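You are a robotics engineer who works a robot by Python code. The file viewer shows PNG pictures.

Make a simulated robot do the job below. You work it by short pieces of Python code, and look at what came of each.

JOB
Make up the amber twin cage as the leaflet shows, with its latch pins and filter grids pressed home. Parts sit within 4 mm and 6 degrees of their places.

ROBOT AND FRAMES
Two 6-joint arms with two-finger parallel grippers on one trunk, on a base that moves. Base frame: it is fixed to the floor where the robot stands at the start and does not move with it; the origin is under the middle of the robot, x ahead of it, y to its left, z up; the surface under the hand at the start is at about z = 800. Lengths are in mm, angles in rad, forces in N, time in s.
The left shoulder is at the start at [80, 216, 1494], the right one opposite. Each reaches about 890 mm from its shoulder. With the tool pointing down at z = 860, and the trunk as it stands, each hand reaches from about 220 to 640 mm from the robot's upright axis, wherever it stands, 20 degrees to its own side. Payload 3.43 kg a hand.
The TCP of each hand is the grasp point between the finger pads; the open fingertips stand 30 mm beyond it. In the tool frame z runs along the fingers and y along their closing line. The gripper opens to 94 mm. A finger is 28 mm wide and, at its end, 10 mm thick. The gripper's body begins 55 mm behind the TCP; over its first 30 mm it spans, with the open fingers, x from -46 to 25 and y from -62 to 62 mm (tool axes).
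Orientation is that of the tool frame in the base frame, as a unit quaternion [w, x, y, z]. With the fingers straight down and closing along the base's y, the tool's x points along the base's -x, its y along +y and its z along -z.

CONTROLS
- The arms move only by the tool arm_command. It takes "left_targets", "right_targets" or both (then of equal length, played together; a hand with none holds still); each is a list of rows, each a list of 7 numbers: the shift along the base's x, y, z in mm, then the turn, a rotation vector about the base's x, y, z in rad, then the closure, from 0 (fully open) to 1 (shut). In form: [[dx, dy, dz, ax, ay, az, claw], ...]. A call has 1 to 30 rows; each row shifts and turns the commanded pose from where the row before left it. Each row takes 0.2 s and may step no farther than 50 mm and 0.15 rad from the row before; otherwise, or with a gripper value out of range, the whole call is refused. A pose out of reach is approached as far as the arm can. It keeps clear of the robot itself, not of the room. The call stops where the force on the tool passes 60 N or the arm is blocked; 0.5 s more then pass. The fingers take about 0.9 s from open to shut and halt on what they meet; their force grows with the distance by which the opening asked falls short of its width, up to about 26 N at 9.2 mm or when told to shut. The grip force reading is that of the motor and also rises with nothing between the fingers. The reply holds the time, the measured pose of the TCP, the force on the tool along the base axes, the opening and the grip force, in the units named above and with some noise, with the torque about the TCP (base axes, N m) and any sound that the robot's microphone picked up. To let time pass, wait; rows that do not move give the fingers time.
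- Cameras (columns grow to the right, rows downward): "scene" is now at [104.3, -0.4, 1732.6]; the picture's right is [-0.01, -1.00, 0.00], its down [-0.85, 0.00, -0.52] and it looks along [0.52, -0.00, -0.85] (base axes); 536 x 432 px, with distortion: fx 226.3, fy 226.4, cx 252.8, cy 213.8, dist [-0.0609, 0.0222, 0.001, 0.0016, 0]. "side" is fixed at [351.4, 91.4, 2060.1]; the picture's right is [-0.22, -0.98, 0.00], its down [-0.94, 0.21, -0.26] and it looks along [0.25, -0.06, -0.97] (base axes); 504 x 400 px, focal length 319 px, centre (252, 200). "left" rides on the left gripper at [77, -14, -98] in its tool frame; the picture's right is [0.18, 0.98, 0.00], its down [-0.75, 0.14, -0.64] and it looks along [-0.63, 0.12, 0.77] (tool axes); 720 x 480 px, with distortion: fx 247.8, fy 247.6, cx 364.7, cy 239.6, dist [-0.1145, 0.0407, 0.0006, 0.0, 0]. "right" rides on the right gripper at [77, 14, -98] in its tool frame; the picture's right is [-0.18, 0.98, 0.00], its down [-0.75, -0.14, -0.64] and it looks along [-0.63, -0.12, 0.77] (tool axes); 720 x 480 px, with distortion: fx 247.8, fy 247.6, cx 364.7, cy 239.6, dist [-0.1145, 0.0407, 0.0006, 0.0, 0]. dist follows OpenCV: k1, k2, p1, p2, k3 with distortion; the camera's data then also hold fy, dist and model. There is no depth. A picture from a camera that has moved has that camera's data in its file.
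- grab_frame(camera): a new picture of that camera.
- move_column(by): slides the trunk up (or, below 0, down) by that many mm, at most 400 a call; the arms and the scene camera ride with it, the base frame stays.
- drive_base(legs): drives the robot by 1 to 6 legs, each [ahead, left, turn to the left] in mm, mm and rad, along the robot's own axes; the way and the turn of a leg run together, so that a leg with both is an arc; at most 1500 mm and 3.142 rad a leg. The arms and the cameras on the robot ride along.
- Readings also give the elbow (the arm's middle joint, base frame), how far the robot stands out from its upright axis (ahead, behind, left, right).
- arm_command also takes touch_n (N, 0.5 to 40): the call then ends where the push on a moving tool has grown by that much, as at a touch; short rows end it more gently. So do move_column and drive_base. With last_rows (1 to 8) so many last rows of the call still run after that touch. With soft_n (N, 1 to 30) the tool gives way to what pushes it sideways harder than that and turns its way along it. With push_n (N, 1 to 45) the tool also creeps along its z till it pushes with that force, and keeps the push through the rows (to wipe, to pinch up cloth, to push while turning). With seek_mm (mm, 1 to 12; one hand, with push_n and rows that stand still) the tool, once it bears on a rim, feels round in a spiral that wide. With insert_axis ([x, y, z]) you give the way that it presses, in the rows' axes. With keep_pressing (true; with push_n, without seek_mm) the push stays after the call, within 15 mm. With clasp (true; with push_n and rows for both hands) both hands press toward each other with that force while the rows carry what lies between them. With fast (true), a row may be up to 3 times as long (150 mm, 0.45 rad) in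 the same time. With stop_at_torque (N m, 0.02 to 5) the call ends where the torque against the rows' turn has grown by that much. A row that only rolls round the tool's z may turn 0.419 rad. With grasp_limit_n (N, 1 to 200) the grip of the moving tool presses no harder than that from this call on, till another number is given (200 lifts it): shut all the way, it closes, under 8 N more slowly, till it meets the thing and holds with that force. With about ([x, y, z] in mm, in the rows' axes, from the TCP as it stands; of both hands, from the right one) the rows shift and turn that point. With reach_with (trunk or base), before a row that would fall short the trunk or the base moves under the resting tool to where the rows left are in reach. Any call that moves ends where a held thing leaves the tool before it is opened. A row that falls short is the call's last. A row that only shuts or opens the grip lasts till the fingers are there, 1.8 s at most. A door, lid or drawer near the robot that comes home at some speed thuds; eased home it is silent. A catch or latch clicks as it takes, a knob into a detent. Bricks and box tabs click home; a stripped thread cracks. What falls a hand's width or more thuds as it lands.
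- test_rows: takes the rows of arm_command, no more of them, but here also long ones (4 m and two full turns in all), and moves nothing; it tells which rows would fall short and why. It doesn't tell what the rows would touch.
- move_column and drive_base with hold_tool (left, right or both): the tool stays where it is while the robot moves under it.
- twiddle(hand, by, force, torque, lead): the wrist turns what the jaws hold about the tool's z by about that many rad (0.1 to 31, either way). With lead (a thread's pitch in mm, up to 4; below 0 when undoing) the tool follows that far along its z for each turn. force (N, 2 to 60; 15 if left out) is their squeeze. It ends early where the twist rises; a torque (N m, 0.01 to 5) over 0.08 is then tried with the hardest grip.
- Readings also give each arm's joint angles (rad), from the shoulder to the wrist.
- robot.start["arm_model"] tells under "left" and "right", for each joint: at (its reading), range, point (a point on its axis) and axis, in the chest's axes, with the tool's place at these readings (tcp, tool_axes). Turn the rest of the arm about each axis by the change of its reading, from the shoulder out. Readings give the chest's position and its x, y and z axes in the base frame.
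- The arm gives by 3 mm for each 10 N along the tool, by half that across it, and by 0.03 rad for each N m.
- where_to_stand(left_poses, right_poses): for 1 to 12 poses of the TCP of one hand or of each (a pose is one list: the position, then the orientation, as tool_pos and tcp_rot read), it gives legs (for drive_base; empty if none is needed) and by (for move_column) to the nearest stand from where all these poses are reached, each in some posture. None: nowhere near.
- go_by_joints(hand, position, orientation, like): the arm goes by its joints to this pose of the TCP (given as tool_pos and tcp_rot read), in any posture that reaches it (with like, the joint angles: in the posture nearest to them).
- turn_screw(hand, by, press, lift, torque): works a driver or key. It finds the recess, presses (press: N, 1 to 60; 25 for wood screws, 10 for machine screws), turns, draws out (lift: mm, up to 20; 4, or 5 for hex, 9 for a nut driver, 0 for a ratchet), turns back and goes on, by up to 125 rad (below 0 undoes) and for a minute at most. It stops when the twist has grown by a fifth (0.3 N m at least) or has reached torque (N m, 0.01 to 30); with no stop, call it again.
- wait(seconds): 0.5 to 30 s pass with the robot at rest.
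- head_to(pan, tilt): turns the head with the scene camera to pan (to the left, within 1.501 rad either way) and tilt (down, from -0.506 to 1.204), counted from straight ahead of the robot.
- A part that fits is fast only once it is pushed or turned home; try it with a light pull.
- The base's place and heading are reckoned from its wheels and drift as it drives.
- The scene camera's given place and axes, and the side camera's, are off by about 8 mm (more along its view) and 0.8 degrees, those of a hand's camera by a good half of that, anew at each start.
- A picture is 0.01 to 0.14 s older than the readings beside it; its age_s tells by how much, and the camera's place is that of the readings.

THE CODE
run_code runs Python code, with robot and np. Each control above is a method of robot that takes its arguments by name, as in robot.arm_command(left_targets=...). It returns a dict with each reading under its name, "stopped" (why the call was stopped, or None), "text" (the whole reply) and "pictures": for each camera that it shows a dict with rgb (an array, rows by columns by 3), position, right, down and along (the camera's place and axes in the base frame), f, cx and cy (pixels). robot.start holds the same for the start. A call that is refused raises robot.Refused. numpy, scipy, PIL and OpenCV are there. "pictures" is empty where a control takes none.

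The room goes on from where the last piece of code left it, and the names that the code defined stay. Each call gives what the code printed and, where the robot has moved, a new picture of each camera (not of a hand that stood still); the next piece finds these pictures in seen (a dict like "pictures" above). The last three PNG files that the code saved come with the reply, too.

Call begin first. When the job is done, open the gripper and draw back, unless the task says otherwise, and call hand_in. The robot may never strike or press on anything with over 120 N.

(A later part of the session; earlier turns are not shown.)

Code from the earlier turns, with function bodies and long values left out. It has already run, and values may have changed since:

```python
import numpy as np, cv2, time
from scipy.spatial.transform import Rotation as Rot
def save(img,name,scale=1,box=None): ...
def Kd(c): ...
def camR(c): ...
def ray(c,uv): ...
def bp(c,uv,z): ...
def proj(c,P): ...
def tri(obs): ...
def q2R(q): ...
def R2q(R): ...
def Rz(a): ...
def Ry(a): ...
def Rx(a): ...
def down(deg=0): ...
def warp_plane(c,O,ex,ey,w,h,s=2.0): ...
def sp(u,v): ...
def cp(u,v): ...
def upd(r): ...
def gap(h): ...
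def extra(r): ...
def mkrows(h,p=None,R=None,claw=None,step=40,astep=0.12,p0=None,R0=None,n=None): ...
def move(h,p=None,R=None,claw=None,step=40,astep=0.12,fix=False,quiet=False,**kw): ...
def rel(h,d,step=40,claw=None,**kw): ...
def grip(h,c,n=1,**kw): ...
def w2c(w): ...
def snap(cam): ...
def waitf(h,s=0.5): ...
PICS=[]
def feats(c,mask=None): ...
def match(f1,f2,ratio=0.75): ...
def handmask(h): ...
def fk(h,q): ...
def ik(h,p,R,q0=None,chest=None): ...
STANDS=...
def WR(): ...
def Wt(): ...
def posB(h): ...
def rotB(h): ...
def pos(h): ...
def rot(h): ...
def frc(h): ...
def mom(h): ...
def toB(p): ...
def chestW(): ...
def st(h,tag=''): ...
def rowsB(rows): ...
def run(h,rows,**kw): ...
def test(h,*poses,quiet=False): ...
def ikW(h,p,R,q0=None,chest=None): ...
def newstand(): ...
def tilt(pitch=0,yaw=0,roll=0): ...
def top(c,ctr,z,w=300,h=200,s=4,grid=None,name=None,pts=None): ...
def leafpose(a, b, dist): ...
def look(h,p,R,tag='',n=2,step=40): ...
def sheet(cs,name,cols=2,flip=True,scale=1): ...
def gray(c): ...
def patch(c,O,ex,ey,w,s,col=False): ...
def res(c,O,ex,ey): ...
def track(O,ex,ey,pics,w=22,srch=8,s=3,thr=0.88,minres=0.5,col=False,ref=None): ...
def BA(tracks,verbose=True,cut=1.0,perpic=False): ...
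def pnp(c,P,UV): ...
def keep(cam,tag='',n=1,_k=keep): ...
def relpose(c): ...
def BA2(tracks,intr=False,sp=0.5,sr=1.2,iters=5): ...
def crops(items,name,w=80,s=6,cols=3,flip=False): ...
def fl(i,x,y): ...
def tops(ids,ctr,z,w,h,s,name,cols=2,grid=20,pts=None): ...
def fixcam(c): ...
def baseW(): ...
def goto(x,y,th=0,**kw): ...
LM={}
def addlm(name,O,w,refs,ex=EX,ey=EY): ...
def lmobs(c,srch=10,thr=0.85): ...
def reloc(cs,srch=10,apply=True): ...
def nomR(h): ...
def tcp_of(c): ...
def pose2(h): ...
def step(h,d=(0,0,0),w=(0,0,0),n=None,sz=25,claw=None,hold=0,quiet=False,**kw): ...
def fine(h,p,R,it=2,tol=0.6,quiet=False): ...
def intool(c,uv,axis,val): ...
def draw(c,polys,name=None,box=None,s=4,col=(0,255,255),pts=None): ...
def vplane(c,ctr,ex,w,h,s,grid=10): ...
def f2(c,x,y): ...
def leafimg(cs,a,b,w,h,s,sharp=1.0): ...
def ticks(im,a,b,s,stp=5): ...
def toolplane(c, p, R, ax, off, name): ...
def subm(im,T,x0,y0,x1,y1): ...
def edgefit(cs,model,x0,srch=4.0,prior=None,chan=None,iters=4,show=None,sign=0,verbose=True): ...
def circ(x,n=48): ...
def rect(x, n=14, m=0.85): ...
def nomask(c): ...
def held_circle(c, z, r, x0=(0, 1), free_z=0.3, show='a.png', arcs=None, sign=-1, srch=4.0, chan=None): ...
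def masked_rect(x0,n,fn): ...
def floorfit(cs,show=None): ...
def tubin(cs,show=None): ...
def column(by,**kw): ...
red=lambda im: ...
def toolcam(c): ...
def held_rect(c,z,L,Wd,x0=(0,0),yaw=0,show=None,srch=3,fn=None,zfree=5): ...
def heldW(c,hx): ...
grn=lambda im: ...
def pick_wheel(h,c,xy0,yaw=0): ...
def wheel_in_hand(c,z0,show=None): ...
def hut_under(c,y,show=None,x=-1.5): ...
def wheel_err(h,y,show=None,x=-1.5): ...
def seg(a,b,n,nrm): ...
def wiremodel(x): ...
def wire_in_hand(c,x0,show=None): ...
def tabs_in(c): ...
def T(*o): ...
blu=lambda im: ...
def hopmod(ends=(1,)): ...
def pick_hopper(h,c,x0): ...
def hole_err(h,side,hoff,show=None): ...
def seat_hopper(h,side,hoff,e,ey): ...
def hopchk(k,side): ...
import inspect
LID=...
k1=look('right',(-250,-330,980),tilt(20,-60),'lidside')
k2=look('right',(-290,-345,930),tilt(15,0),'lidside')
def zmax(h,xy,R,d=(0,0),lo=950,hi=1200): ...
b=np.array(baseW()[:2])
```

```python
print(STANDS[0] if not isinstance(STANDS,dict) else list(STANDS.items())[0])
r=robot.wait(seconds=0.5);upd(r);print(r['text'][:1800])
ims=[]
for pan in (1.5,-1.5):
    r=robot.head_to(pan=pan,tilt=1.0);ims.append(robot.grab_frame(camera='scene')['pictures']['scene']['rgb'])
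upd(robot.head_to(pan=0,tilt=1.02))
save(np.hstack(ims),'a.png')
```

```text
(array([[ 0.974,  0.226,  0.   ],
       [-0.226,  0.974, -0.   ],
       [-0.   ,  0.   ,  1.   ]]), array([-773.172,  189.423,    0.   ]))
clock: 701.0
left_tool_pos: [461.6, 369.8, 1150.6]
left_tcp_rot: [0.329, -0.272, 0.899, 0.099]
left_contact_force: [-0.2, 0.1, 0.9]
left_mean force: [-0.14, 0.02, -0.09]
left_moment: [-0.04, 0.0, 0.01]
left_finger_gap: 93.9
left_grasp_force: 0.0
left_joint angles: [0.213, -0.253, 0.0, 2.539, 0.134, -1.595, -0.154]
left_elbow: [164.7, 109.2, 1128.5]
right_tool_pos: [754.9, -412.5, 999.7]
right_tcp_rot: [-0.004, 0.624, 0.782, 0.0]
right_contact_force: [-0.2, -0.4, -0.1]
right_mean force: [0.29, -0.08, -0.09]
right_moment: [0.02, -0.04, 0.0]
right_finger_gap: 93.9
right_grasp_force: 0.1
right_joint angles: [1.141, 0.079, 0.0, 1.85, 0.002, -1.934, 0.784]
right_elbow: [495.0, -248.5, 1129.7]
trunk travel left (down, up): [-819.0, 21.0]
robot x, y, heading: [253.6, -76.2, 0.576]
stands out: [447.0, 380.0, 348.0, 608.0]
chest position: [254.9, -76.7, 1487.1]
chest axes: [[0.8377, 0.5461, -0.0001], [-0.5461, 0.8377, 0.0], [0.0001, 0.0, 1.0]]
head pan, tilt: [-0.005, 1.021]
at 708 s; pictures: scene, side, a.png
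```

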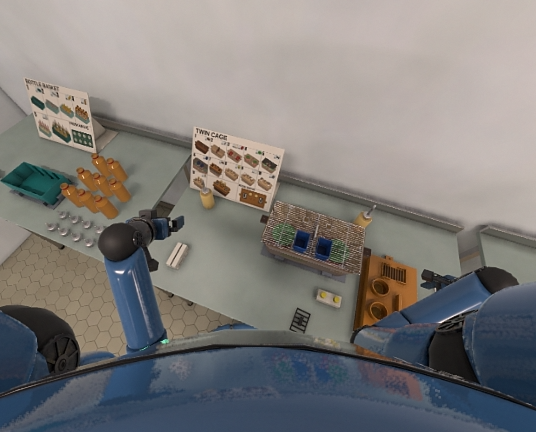

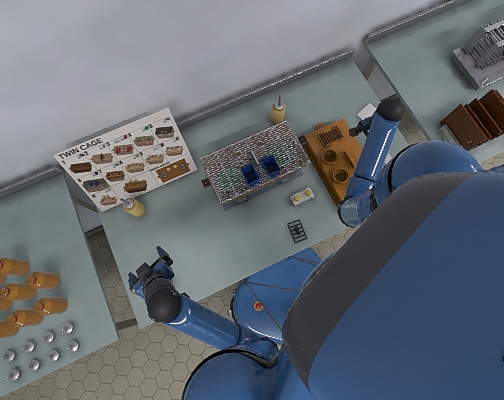

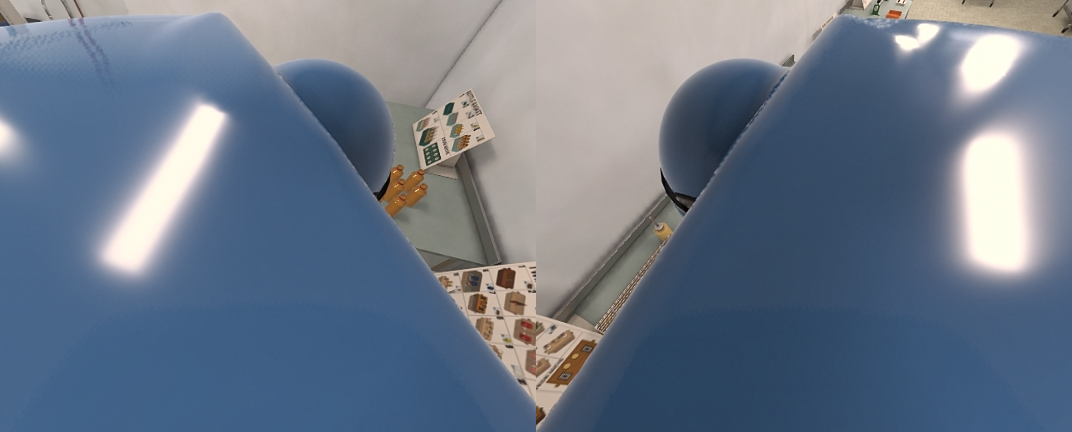

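```python
move('right',(-100,-370,1020),tilt(0,-20),quiet=True)
goto(-710,100,baseW()[2])
print(list(LM.keys()) if isinstance(LM,dict) else [l[0] for l in LM])
ks=[]
for h,p,R in [('right',(-270,-345,960),tilt(20,0)),('right',(-200,-150,1010),tilt(10,0)),('left',(-200,330,1060),tilt(40,0)),('left',(-170,230,1020),tilt(35,-15))]:
    k=look(h,p,R,'reloc')
    if k is not None: ks.append(k)
print([k['id'] for k in ks])
sheet(ks,'a.png',cols=2)
```

```text
drive stop: None [-710.873  102.608    0.348]
['pinblock0', 'pinblock1', 'pinblock2', 'pinblock3', 'tabL', 'tabR', 'jigFR', 'jigFL', 'wheel', 'leaf-150_-150', 'leaf-150_-110', 'leaf-150_-60', 'leaf-150_-10', 'leaf-150_40', 'leaf-80_-150', 'leaf-80_-110', 'leaf-80_-60', 'leaf-80_-10', 'leaf-80_40', 'leaf-10_-150', 'leaf-10_-110', 'leaf-10_-60', 'leaf-10_-10', 'leaf-10_40', 'leaf60_-150', 'leaf60_-110', 'leaf60_-60', 'leaf60_-10', 'leaf60_40', 'leaf120_-150', 'leaf120_-110', 'leaf120_-60', 'leaf120_-10', 'leaf120_40', 'leaf180_-150', 'leaf180_-110', 'leaf180_-60', 'leaf180_-10', 'leaf180_40']
[197, 198, 199, 200]
at 721 s; pictures: scene, right, left, side, a.png
```

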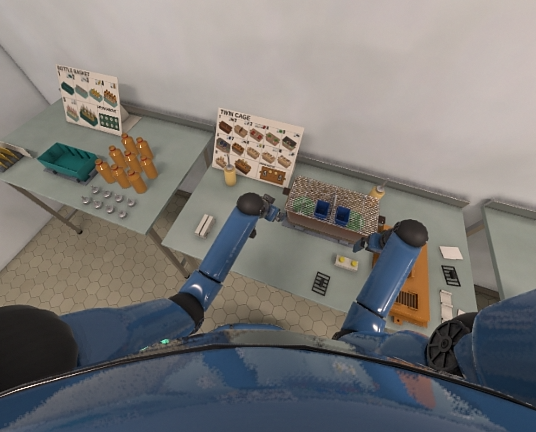

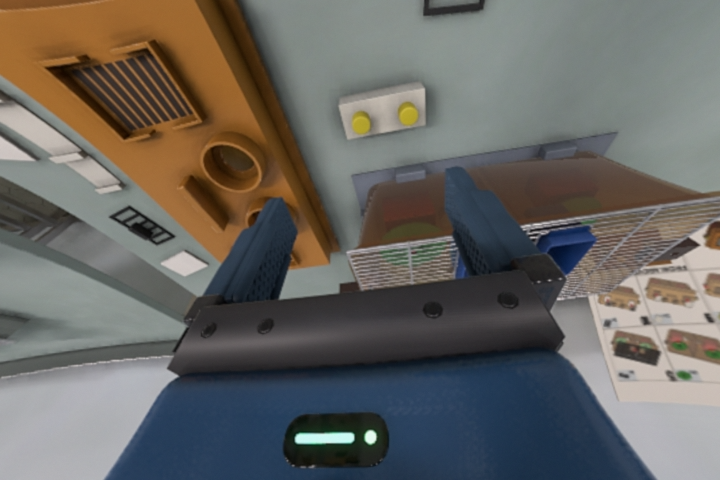

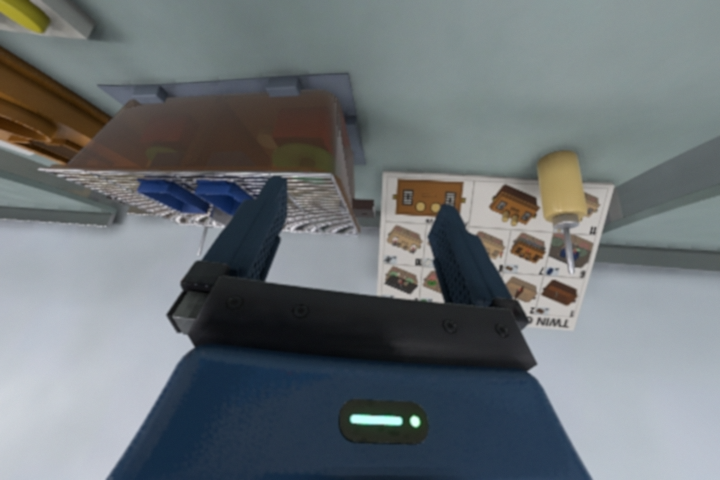

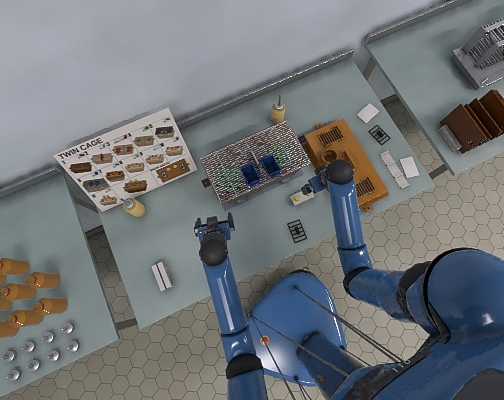

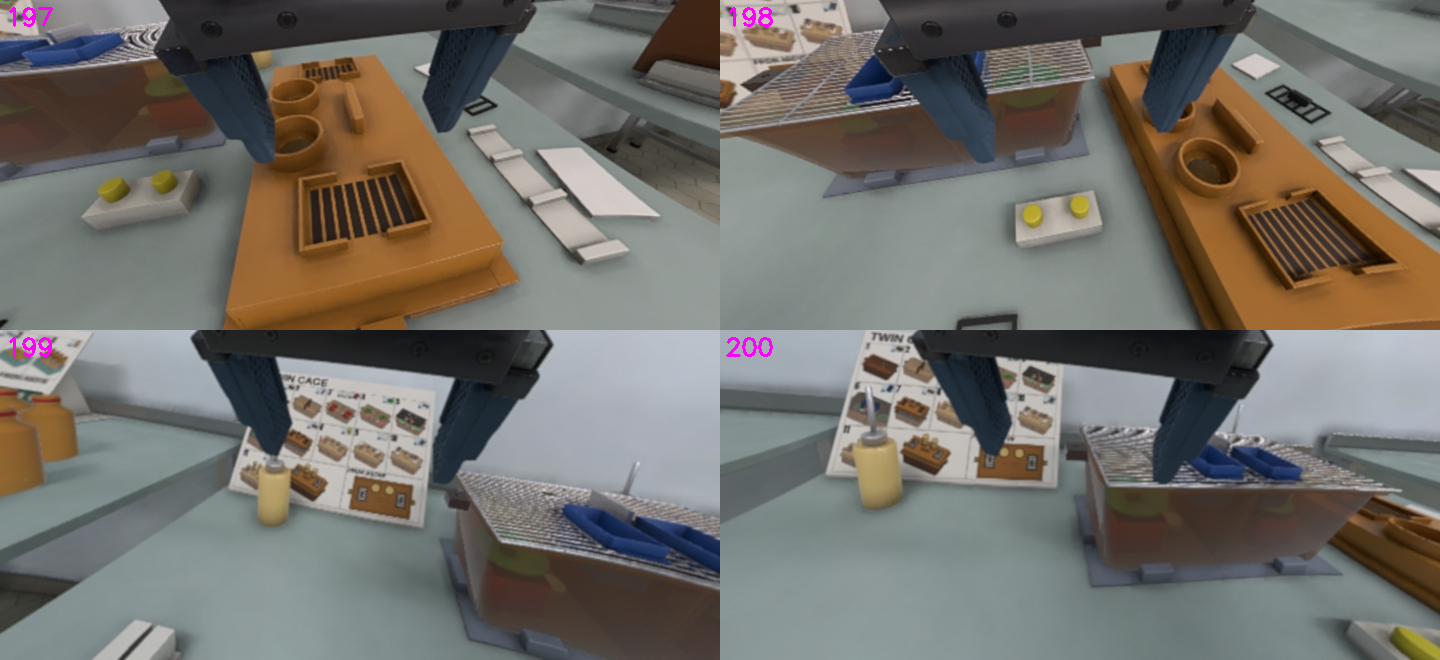

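```python
LM.pop('wheel',None)
reloc(ks)
x=edgefit([PICS[197],PICS[198]],lambda x:rect(x,n=24,m=0.9),LID,prior=[5,5,1,1,0.05,0.05],srch=3,chan=red,sign=-1)
crops([(PICS[197],(230,50)),(PICS[197],(340,30)),(PICS[197],(460,30))],'a.png',w=130,s=4,cols=3)
k=look('right',(-350,-345,900),tilt(30,0),'lidend')
if k is not None: sheet([k],'b.png',cols=1,scale=2)
```

```text
reloc dx,dy,dth(mrad) [-1.08  2.51 -4.22] shift at tub [-1.51 -0.47  0.  ]
 pic 197 2 med 0.29 [-1.5  1.  -0.6 -0.2 -1.  -1.3] {'pinblock1': 0.1, 'pinblock2': 0.4}
 pic 198 12 med 0.28 [ 0.5  1.3  0.4 -0.1  0.   0.1] {'pinblock1': 0.4, 'pinblock2': 0.5, 'pinblock3': 0.2, 'jigFR': 1.1, 'jigFL': 1.0}
 pic 199 16 med 0.20 [ 0.3  0.4  0.6  0.1  0.4 -0.2] {'jigFL': 2.3}
 pic 200 10 med 0.27 [ 0.8 -0.7 -0.2  0.2  0.6  0.2] {'pinblock0': 2.1, 'jigFL': 2.8}
fit [-134.47 -344.42  847.25   -0.02  354.62  186.49] n 90 med 0.2 inl 0.83
skip (-350, -345, 900)
at 721 s; pictures: scene, side, a.png
```

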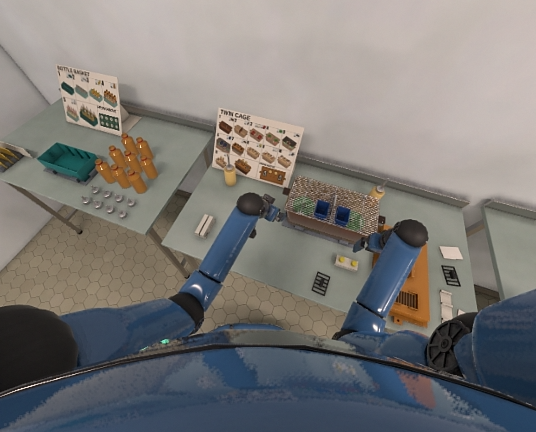

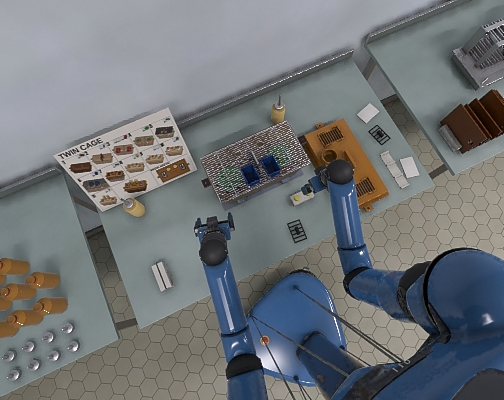

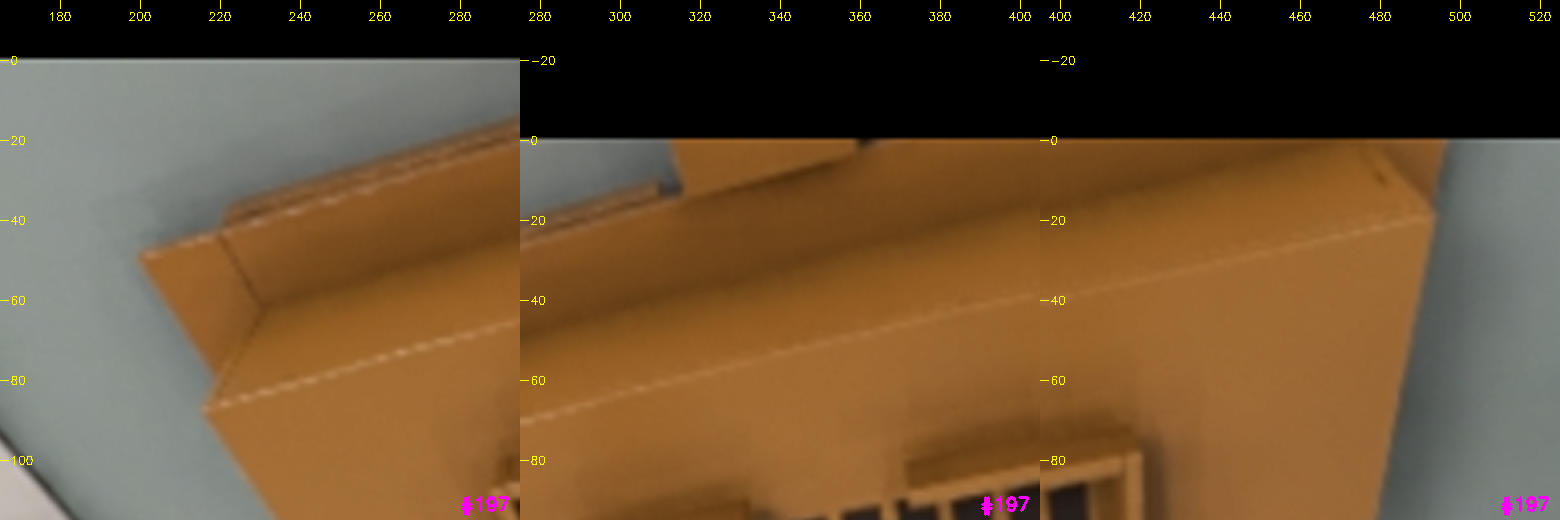

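```python
k=None
for p,R in [((-290,-345,915),tilt(35,0)),((-280,-345,925),tilt(35,0)),((-280,-345,940),tilt(40,0)),((-300,-345,950),tilt(25,0))]:
    if test('right',((-260,-300,980),tilt(25,0)),(p,R),quiet=True):
        move('right',(-260,-300,980),tilt(25,0),quiet=True);k=look('right',p,R,'lidend');print(p);break
if k is not None: sheet([k],'b.png',cols=1,scale=2)
```

```text
(-290, -345, 915)
at 724 s; pictures: scene, right, side, b.png
```

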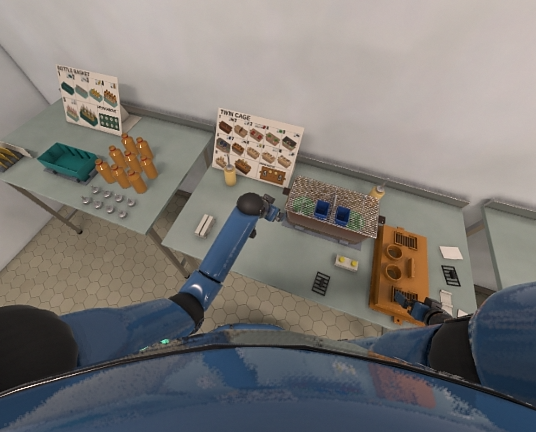

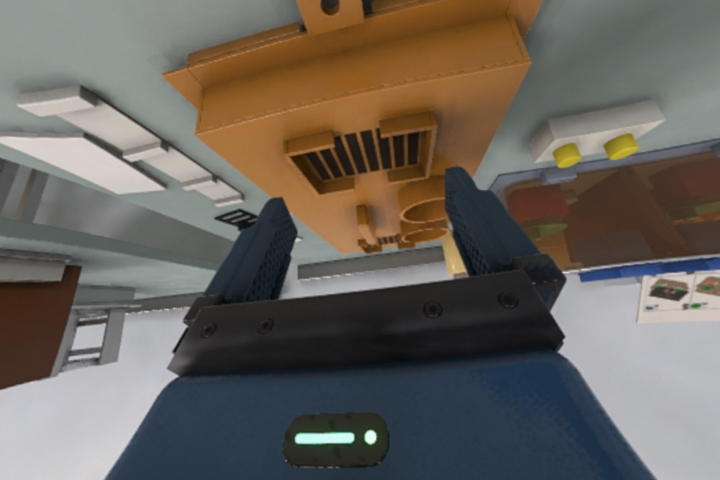

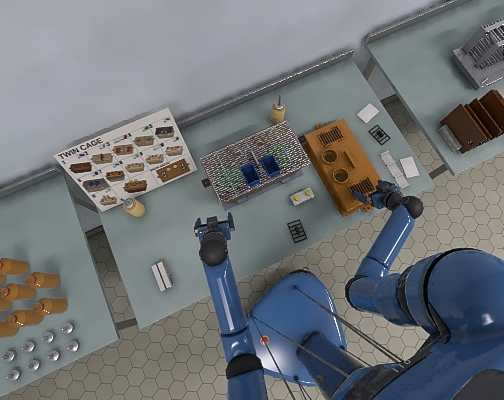

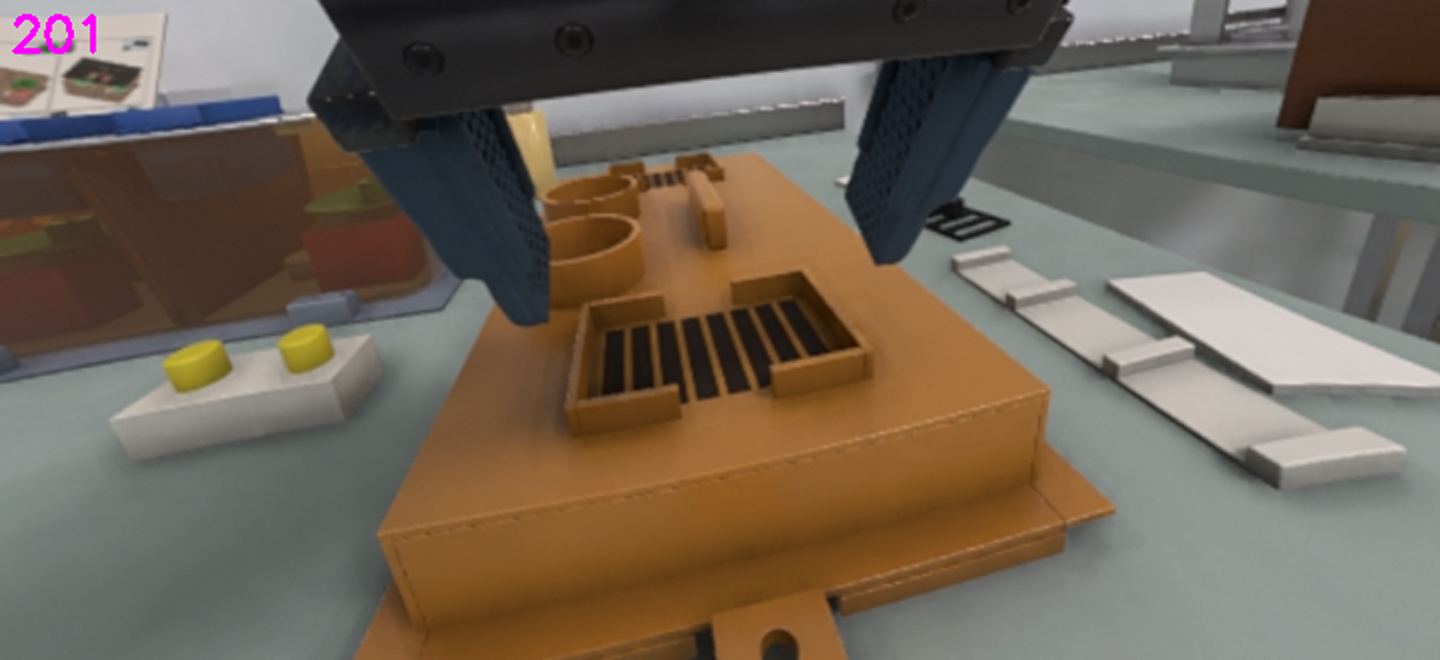

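```python
k=PICS[201]
x=edgefit([k],lambda x:rect(x,n=24,m=0.9),[-134,-344.4,*LID[2:]],prior=[5,5,1,1,0.05,0.05],srch=3,chan=red,sign=-1)
crops([(k,(190,80)),(k,(330,20)),(k,(520,40))],'a.png',w=90,s=6,cols=3)
Xe=-134.2-177.3
save(np.vstack([vplane(k,(Xe,-400,828),(0,-1,0),140,60,8,5),vplane(k,(Xe-15,-400,815),(0,-1,0),140,40,8,5)]),'b.png')
T((201,163,74.5),(197,199.8,48.5))
```

```text
fit [-135.95 -343.41  846.52   -0.04  354.6   186.53] n 49 med 0.13 inl 1.0
[-325.9 -451.   809.7] [0.61, 0.61]
at 724 s; pictures: a.png, b.png
```

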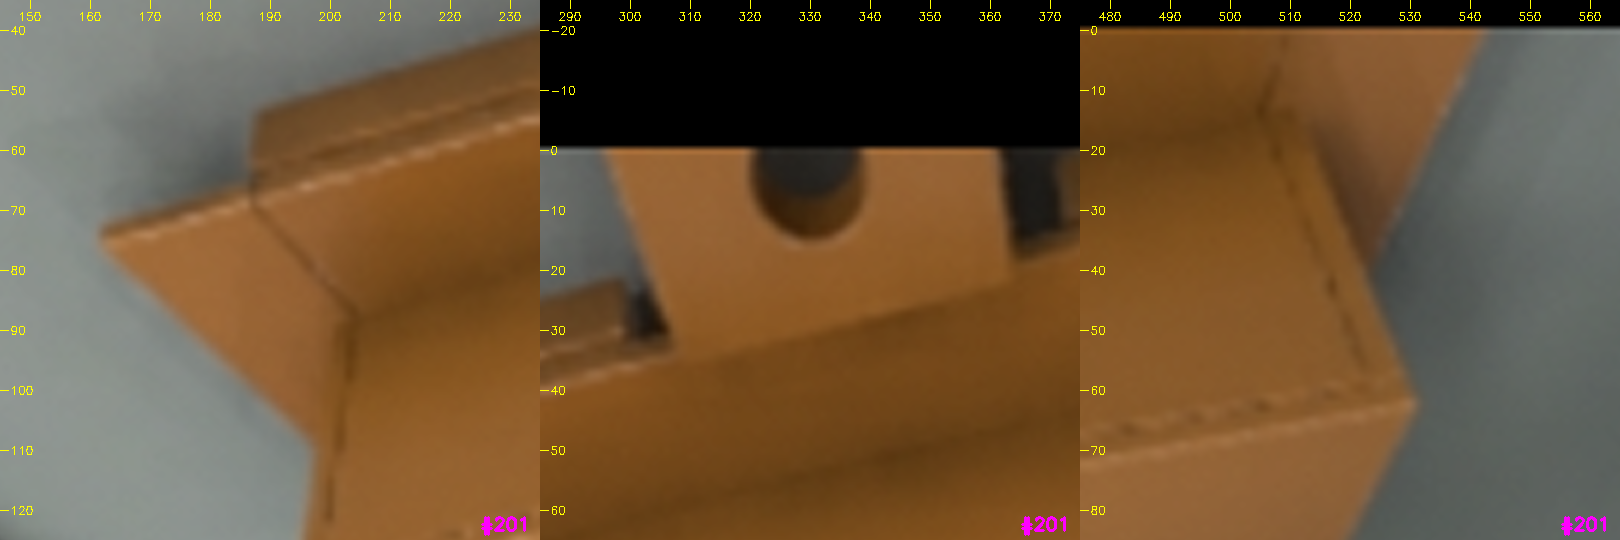

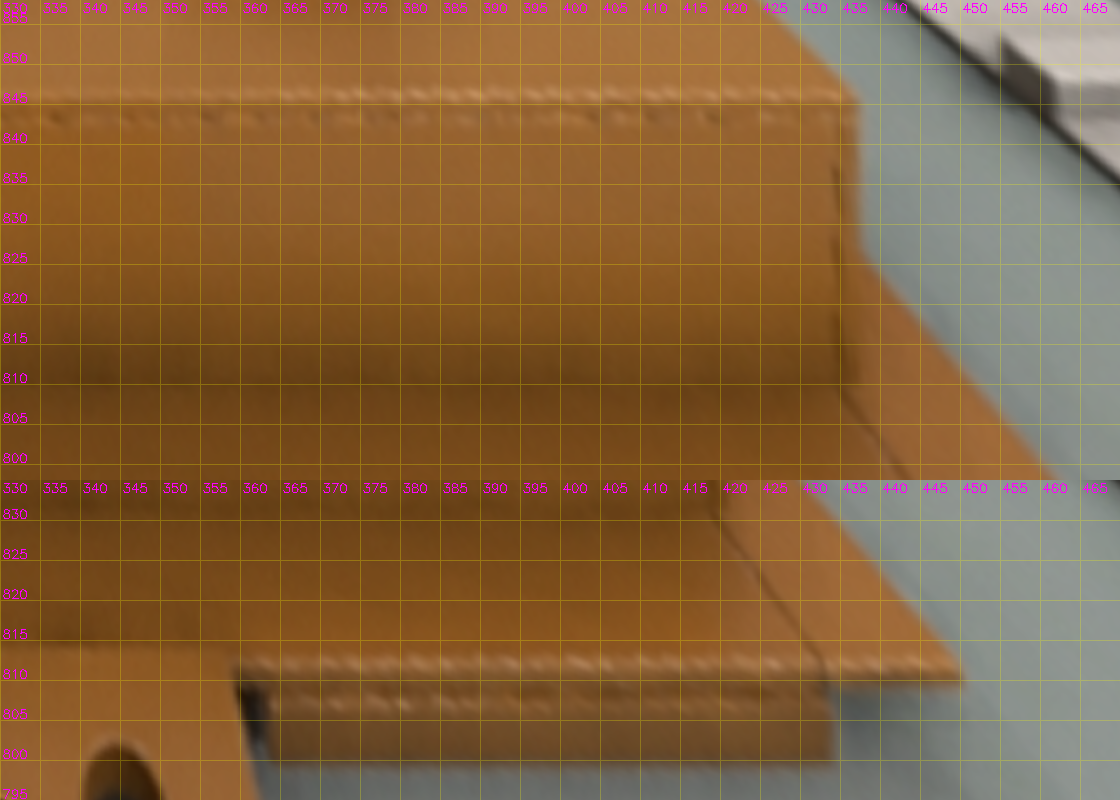

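```python
move('right',(-230,-360,950),tilt(10,0),quiet=True)
kA=look('right',(-134,-363,935),tilt(0,0),'lid')
kB=look('right',(20,-350,935),tilt(0,0),'lid')
def lidrect(k,x0,pr=(5,5,0.3,1,0.02,0.02)):
    return edgefit([k],lambda x:rect(x,n=30,m=0.95),[*x0[:2],847.3,x0[3],354.6,186.5],prior=list(pr),srch=3,chan=red,sign=-1)
xs=[lidrect(k,[-134,-344.4,0,0]) for k in (kA,kB) if k is not None]
sheet([k for k in (kA,kB) if k is not None],'a.png',cols=2)
if kB is not None:
    x=xs[-1];save(np.hstack([top(kB,(x[0]+124.5,x[1]),z,110,80,7,grid=5) for z in (847.3,859)]),'b.png')
```

```text
skip (20, -350, 935)
fit [-134.   -343.29  846.66   -0.14  354.6   186.5 ] n 23 med 0.04 inl 1.0
at 727 s; pictures: scene, right, side, a.png
```

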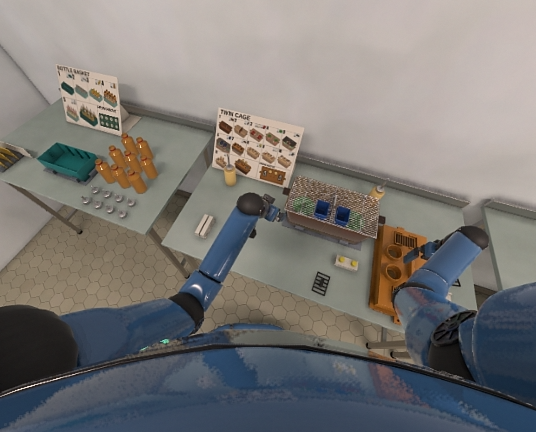

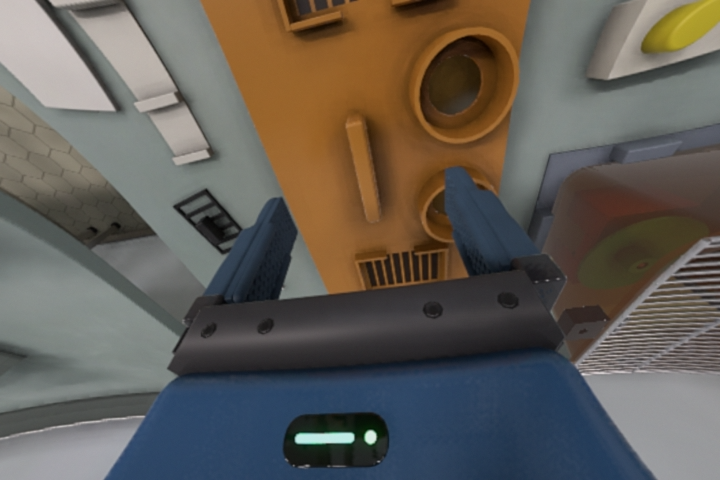

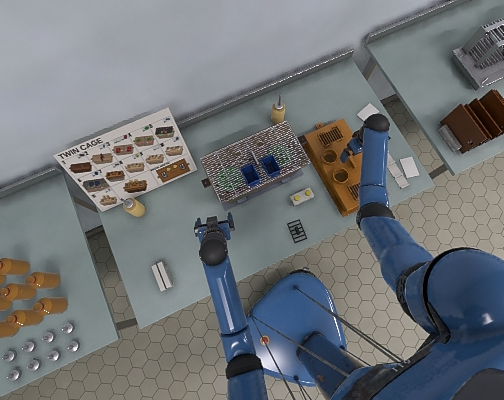

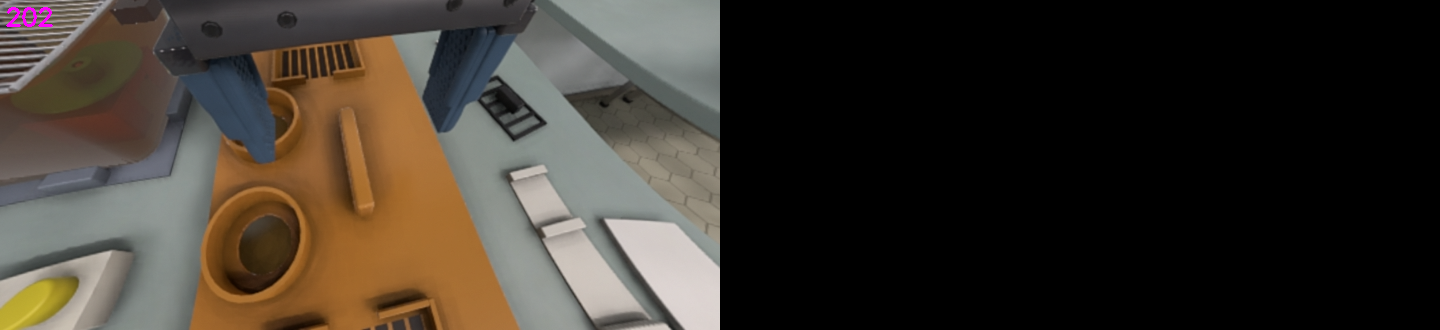

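```python
kB=look('right',(-240,-355,925),tilt(0,0),'lid')
x=lidrect(kB,[-134,-344.4,0,0])
save(np.hstack([top(kB,(x[0]-124.5,x[1]),x[2]+dz,110,80,7,grid=5) for dz in (0,12)]),'b.png')
save(np.hstack([top(kA,(-179,-292),z,80,80,7,grid=5) for z in (847,869)]),'a.png')
```

```text
fit [-135.11 -343.14  847.08   -0.01  354.6   186.5 ] n 45 med 0.08 inl 0.87
at 729 s; pictures: scene, right, side, b.png, a.png
```

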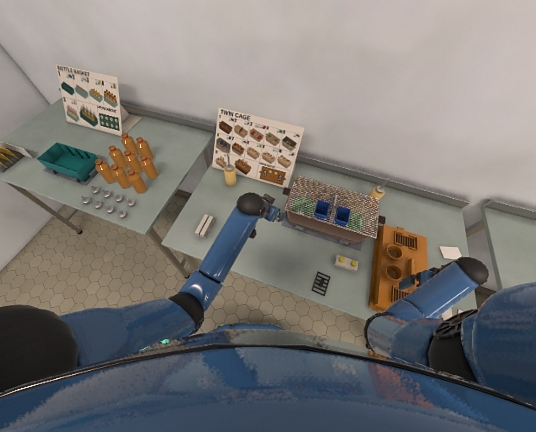

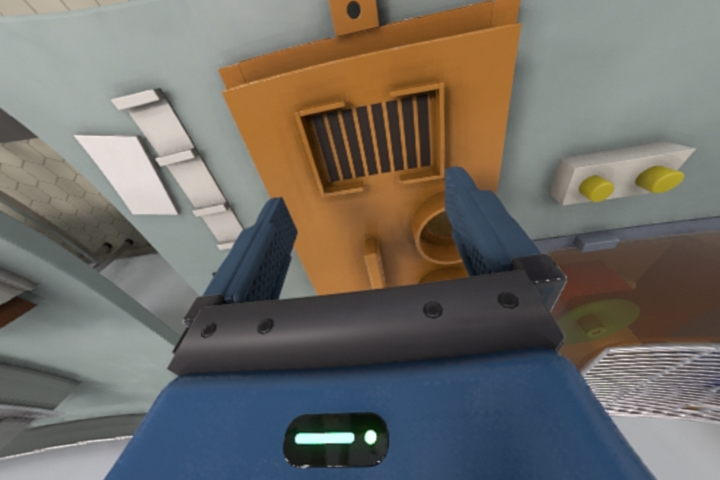

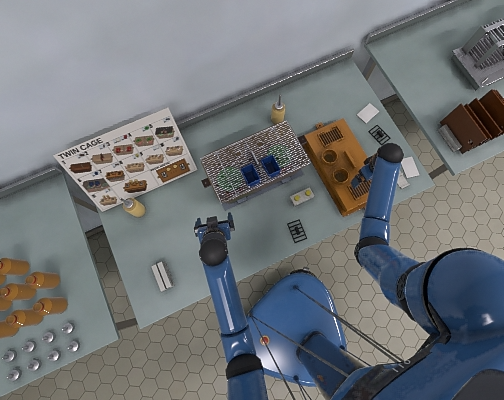

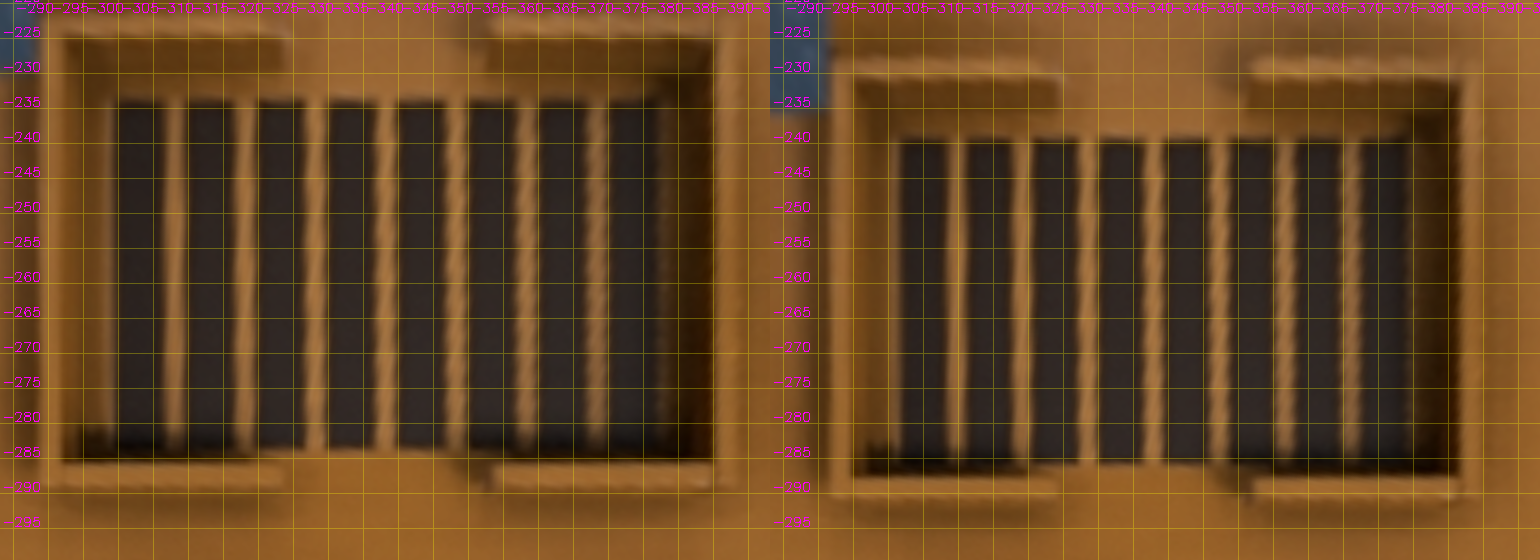

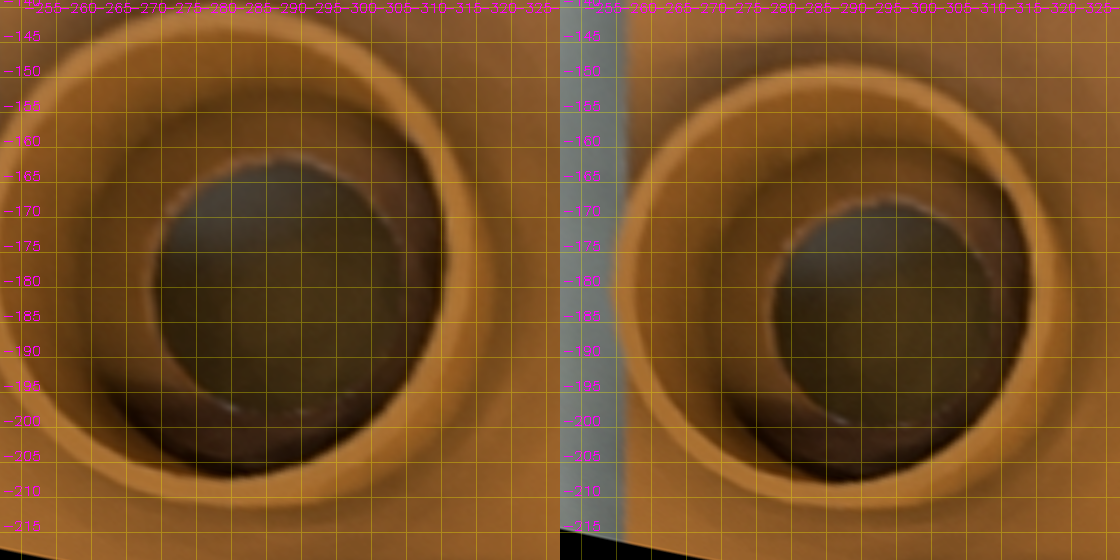

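```python
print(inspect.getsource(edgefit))
def lidparts(parts=('long','end','col','slot')):
    S=[]
    if 'long' in parts:
        for s in(1,-1): S.append(seg([-170,s*93.25,0],[170,s*93.25,0],60,[0,s*1.,0]))
    if 'end' in parts:
        for s in(1,-1): S.append(seg([s*177.3,-88,0],[s*177.3,-20,0],12,[s*1.,0,0]));S.append(seg([s*177.3,20,0],[s*177.3,88,0],12,[s*1.,0,0]))
    if 'col' in parts:
        for s in(1,-1):
            P,N=circ([s*45,52.2,21.8,31.55],48);S.append((P,N));P,N=circ([s*45,52.2,21.8,28.4],48);S.append((P,-N))
    if 'slot' in parts:
        for s in(1,-1):
            for j in range(-3,4):
                for q in(1,-1): S.append(seg([s*124.3-15,j*10+q*1.5,0],[s*124.3+15,j*10+q*1.5,0],3,[0,q*1.,0]))
    return np.vstack([a for a,b in S]),np.vstack([b for a,b in S])
def posemod(PN):
    def mod(x):
        R=Rz(np.radians(x[3]))@Rot.from_rotvec([x[4]/1000,x[5]/1000,0]).as_matrix()
        return PN[0]@R.T+x[:3],PN[1]@R.T
    return mod
lidmod=posemod(lidparts())
for k in (kA,kB,PICS[196],PICS[195]):
    x=edgefit([k],lidmod,[-134,-344,847.3,0,0,0],prior=[5,5,2,1,4,4],srch=2.5,chan=red,sign=-1,show='a.png' if k is kA else None)
```

```text
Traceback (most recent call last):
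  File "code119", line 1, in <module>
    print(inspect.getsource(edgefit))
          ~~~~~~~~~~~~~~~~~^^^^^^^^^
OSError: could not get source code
at 729 s; pictures: none, as the robot has not moved
```

```python
def lidparts(parts=('long','end','col','slot')):
    S=[]
    if 'long' in parts:
        for s in(1,-1): S.append(seg([-170,s*93.25,0],[170,s*93.25,0],60,[0,s*1.,0]))
    if 'end' in parts:
        for s in(1,-1): S.append(seg([s*177.3,-88,0],[s*177.3,-20,0],12,[s*1.,0,0]));S.append(seg([s*177.3,20,0],[s*177.3,88,0],12,[s*1.,0,0]))
    if 'col' in parts:
        for s in(1,-1):
            P,N=circ([s*45,52.2,21.8,31.55],48);S.append((P,N));P,N=circ([s*45,52.2,21.8,28.4],48);S.append((P,-N))
    if 'slot' in parts:
        for s in(1,-1):
            for j in range(-3,4):
                for q in(1,-1): S.append(seg([s*124.3-15,j*10+q*1.5,0],[s*124.3+15,j*10+q*1.5,0],3,[0,q*1.,0]))
    return np.vstack([a for a,b in S]),np.vstack([b for a,b in S])
def posemod(PN):
    def mod(x):
        R=Rz(np.radians(x[3]))@Rot.from_rotvec([x[4]/1000,x[5]/1000,0]).as_matrix()
        return PN[0]@R.T+x[:3],PN[1]@R.T
    return mod
lidmod=posemod(lidparts())
for k in (kA,kB,PICS[196],PICS[195]):
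    x=edgefit([k],lidmod,[-134,-344,847.3,0,0,0],prior=[5,5,2,1,4,4],srch=2.5,chan=red,sign=-1)
    if k is kA:
        P,N=lidmod(x);draw(k,[],'a.png',box=(190,0,550,300),s=4,pts=[p for p in P[::2]])
```

```text
fit [-134.93 -343.26  846.73   -0.2    -0.62    3.08] n 158 med 0.1 inl 0.91
fit [-135.12 -343.24  847.31   -0.02    1.2    -1.69] n 98 med 0.1 inl 0.95
fit [-130.65 -344.63  848.37    0.1     9.71    1.14] n 280 med 0.18 inl 0.91
fit [-131.7  -344.27  847.74   -0.      7.86    4.58] n 262 med 0.14 inl 0.94
at 729 s; pictures: a.png
```

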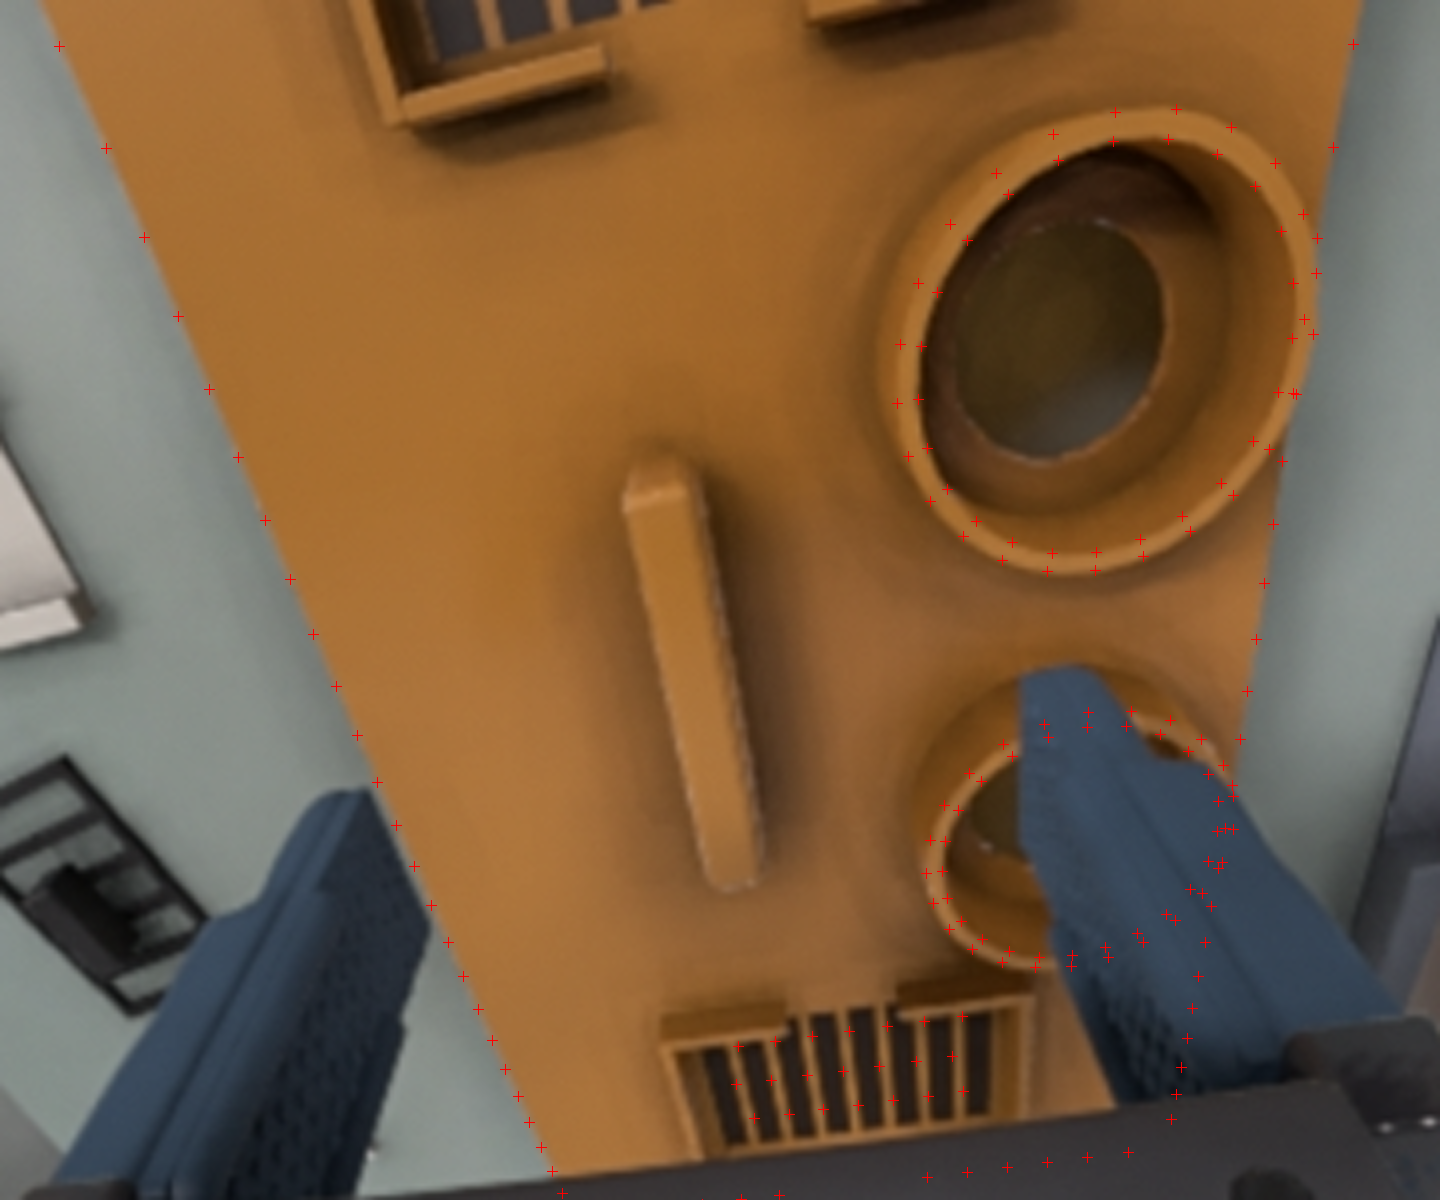

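```python
def lidfit(k,x0,pr=(5,5,2,1,4,4),srch=2.5,mod=None):
    return edgefit([k],mod or lidmod,x0,prior=list(pr),srch=srch,chan=red,sign=-1)
move('right',(-135,-362.4,935),tilt(0,0),claw=w2c(34),quiet=True)
move('right',(-135,-362.4,906),tilt(0,0),step=10,touch_n=6);upd(robot.wait(seconds=0.5))
k=keep('right','lidgrasp',2);x=lidfit(k,[-135,-343.3,847,0,0,0]);print(tcp_of(k)[0])
top(k,(x[0],x[1]-19),x[2]+21,60,100,8,grid=5,name='a.png');None
```

```text
right pos [-134.1 -363.7  903.6] yaw -0.1 z [-0.004  0.002 -1.   ] F [0.2 0.1 0.6] M [0.   0.01 0.04] gap 33.9 grip 0.1 stop: None t 732.4
fit [-133.71 -342.48  847.93   -0.19   -0.29    2.68] n 94 med 0.07 inl 0.96
[-134.925 -361.334  903.512]
at 733 s; pictures: scene, right, side, a.png
```

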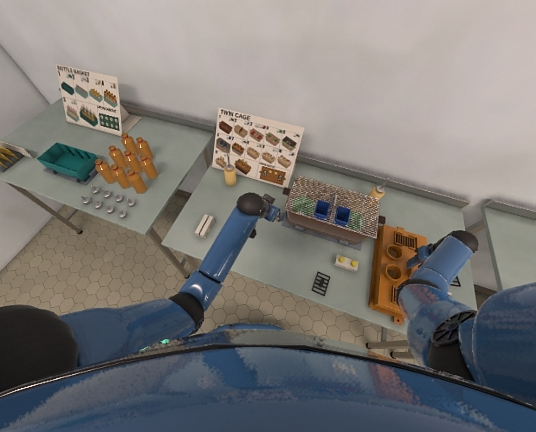

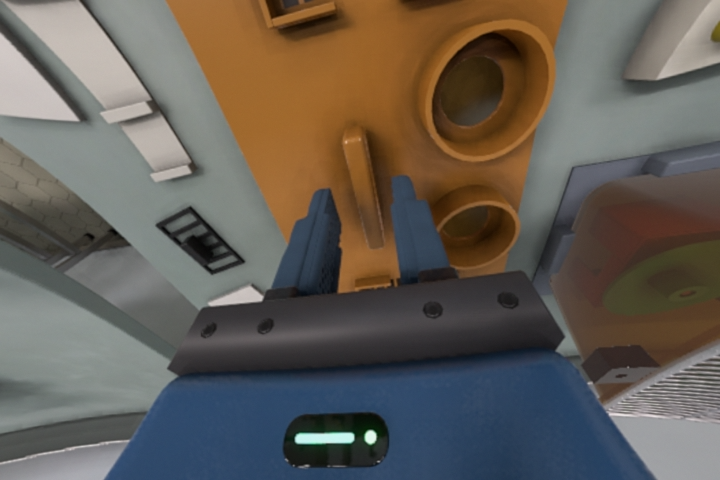

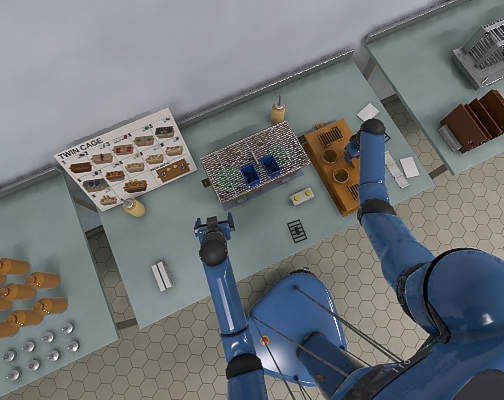

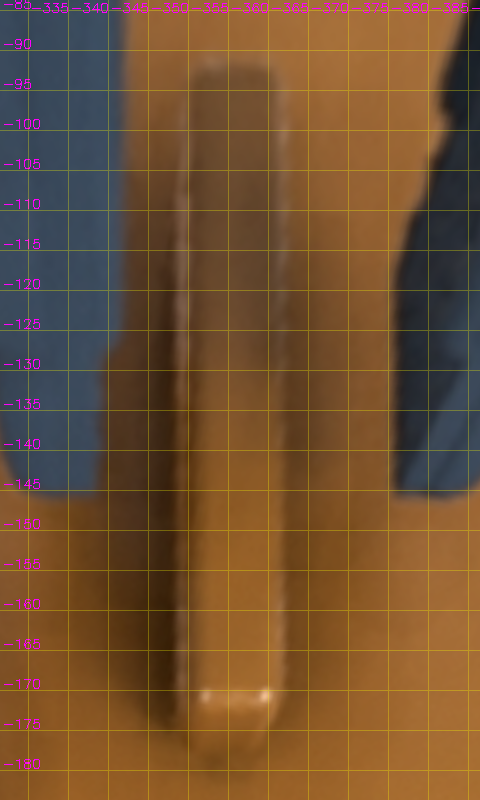

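```python
step('right',[1.2,0.6,-23],sz=5,touch_n=4,hold=1)
grip('right',1.0,grasp_limit_n=200);waitf('right')
k0=keep('right','lidheld0',3);p0,R0=tcp_of(k0);print(p0)
H0=lidfit(toolcam(k0),[0,18.3,-33,0,0,0])
step('right',[0,0,16],sz=2);waitf('right',1.0)
k1=keep('right','lidheld1',3)
H1=lidfit(toolcam(k1),H0,pr=(5,5,3,1,30,30))
```

```text
right pos [-134.9 -361.4  879.4] yaw -0.1 z [-0.004  0.002 -1.   ] F [-0.6 -0.9  0.9] M [-0.01  0.   -0.01] gap 33.9 grip 0.0 stop: None t 734.4
grip right pos [-134.6 -361.4  879.6] yaw -0.1 z [-0.004  0.002 -1.   ] F [0.  0.9 0.1] M [-0.04 -0.    0.02] gap 11.8 grip 26.1 stop: None t 735.1
wait right pos [-134.6 -361.4  879.6] yaw -0.0 z [-0.004  0.002 -1.   ] F [-0.5  1.5  0.6] M [-0.05  0.04  0.06] gap 11.8 grip 26.1 stop: None t 735.7
[-134.07  -361.272  879.019]
fit [  1.01  17.95 -31.51  -0.12   0.08  -2.64] n 165 med 0.1 inl 0.93
 right pos [-133.9 -362.1  894.1] yaw -0.1 z [-0.004  0.    -1.   ] F [-0.1  1.3 -5.4] M [-0.1   0.05  0.02] gap 11.8 grip 25.8 stop: None t 737.6
wait right pos [-134.  -361.8  893.8] yaw -0.1 z [-0.004  0.    -1.   ] F [ 0.4  0.  -5.2] M [-0.11 -0.04  0.02] gap 11.8 grip 26.1 stop: None t 738.6
fit [  1.07  17.96 -31.47  -0.12   0.67  -3.51] n 176 med 0.1 inl 0.9
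at 739 s; pictures: scene, right, side
```

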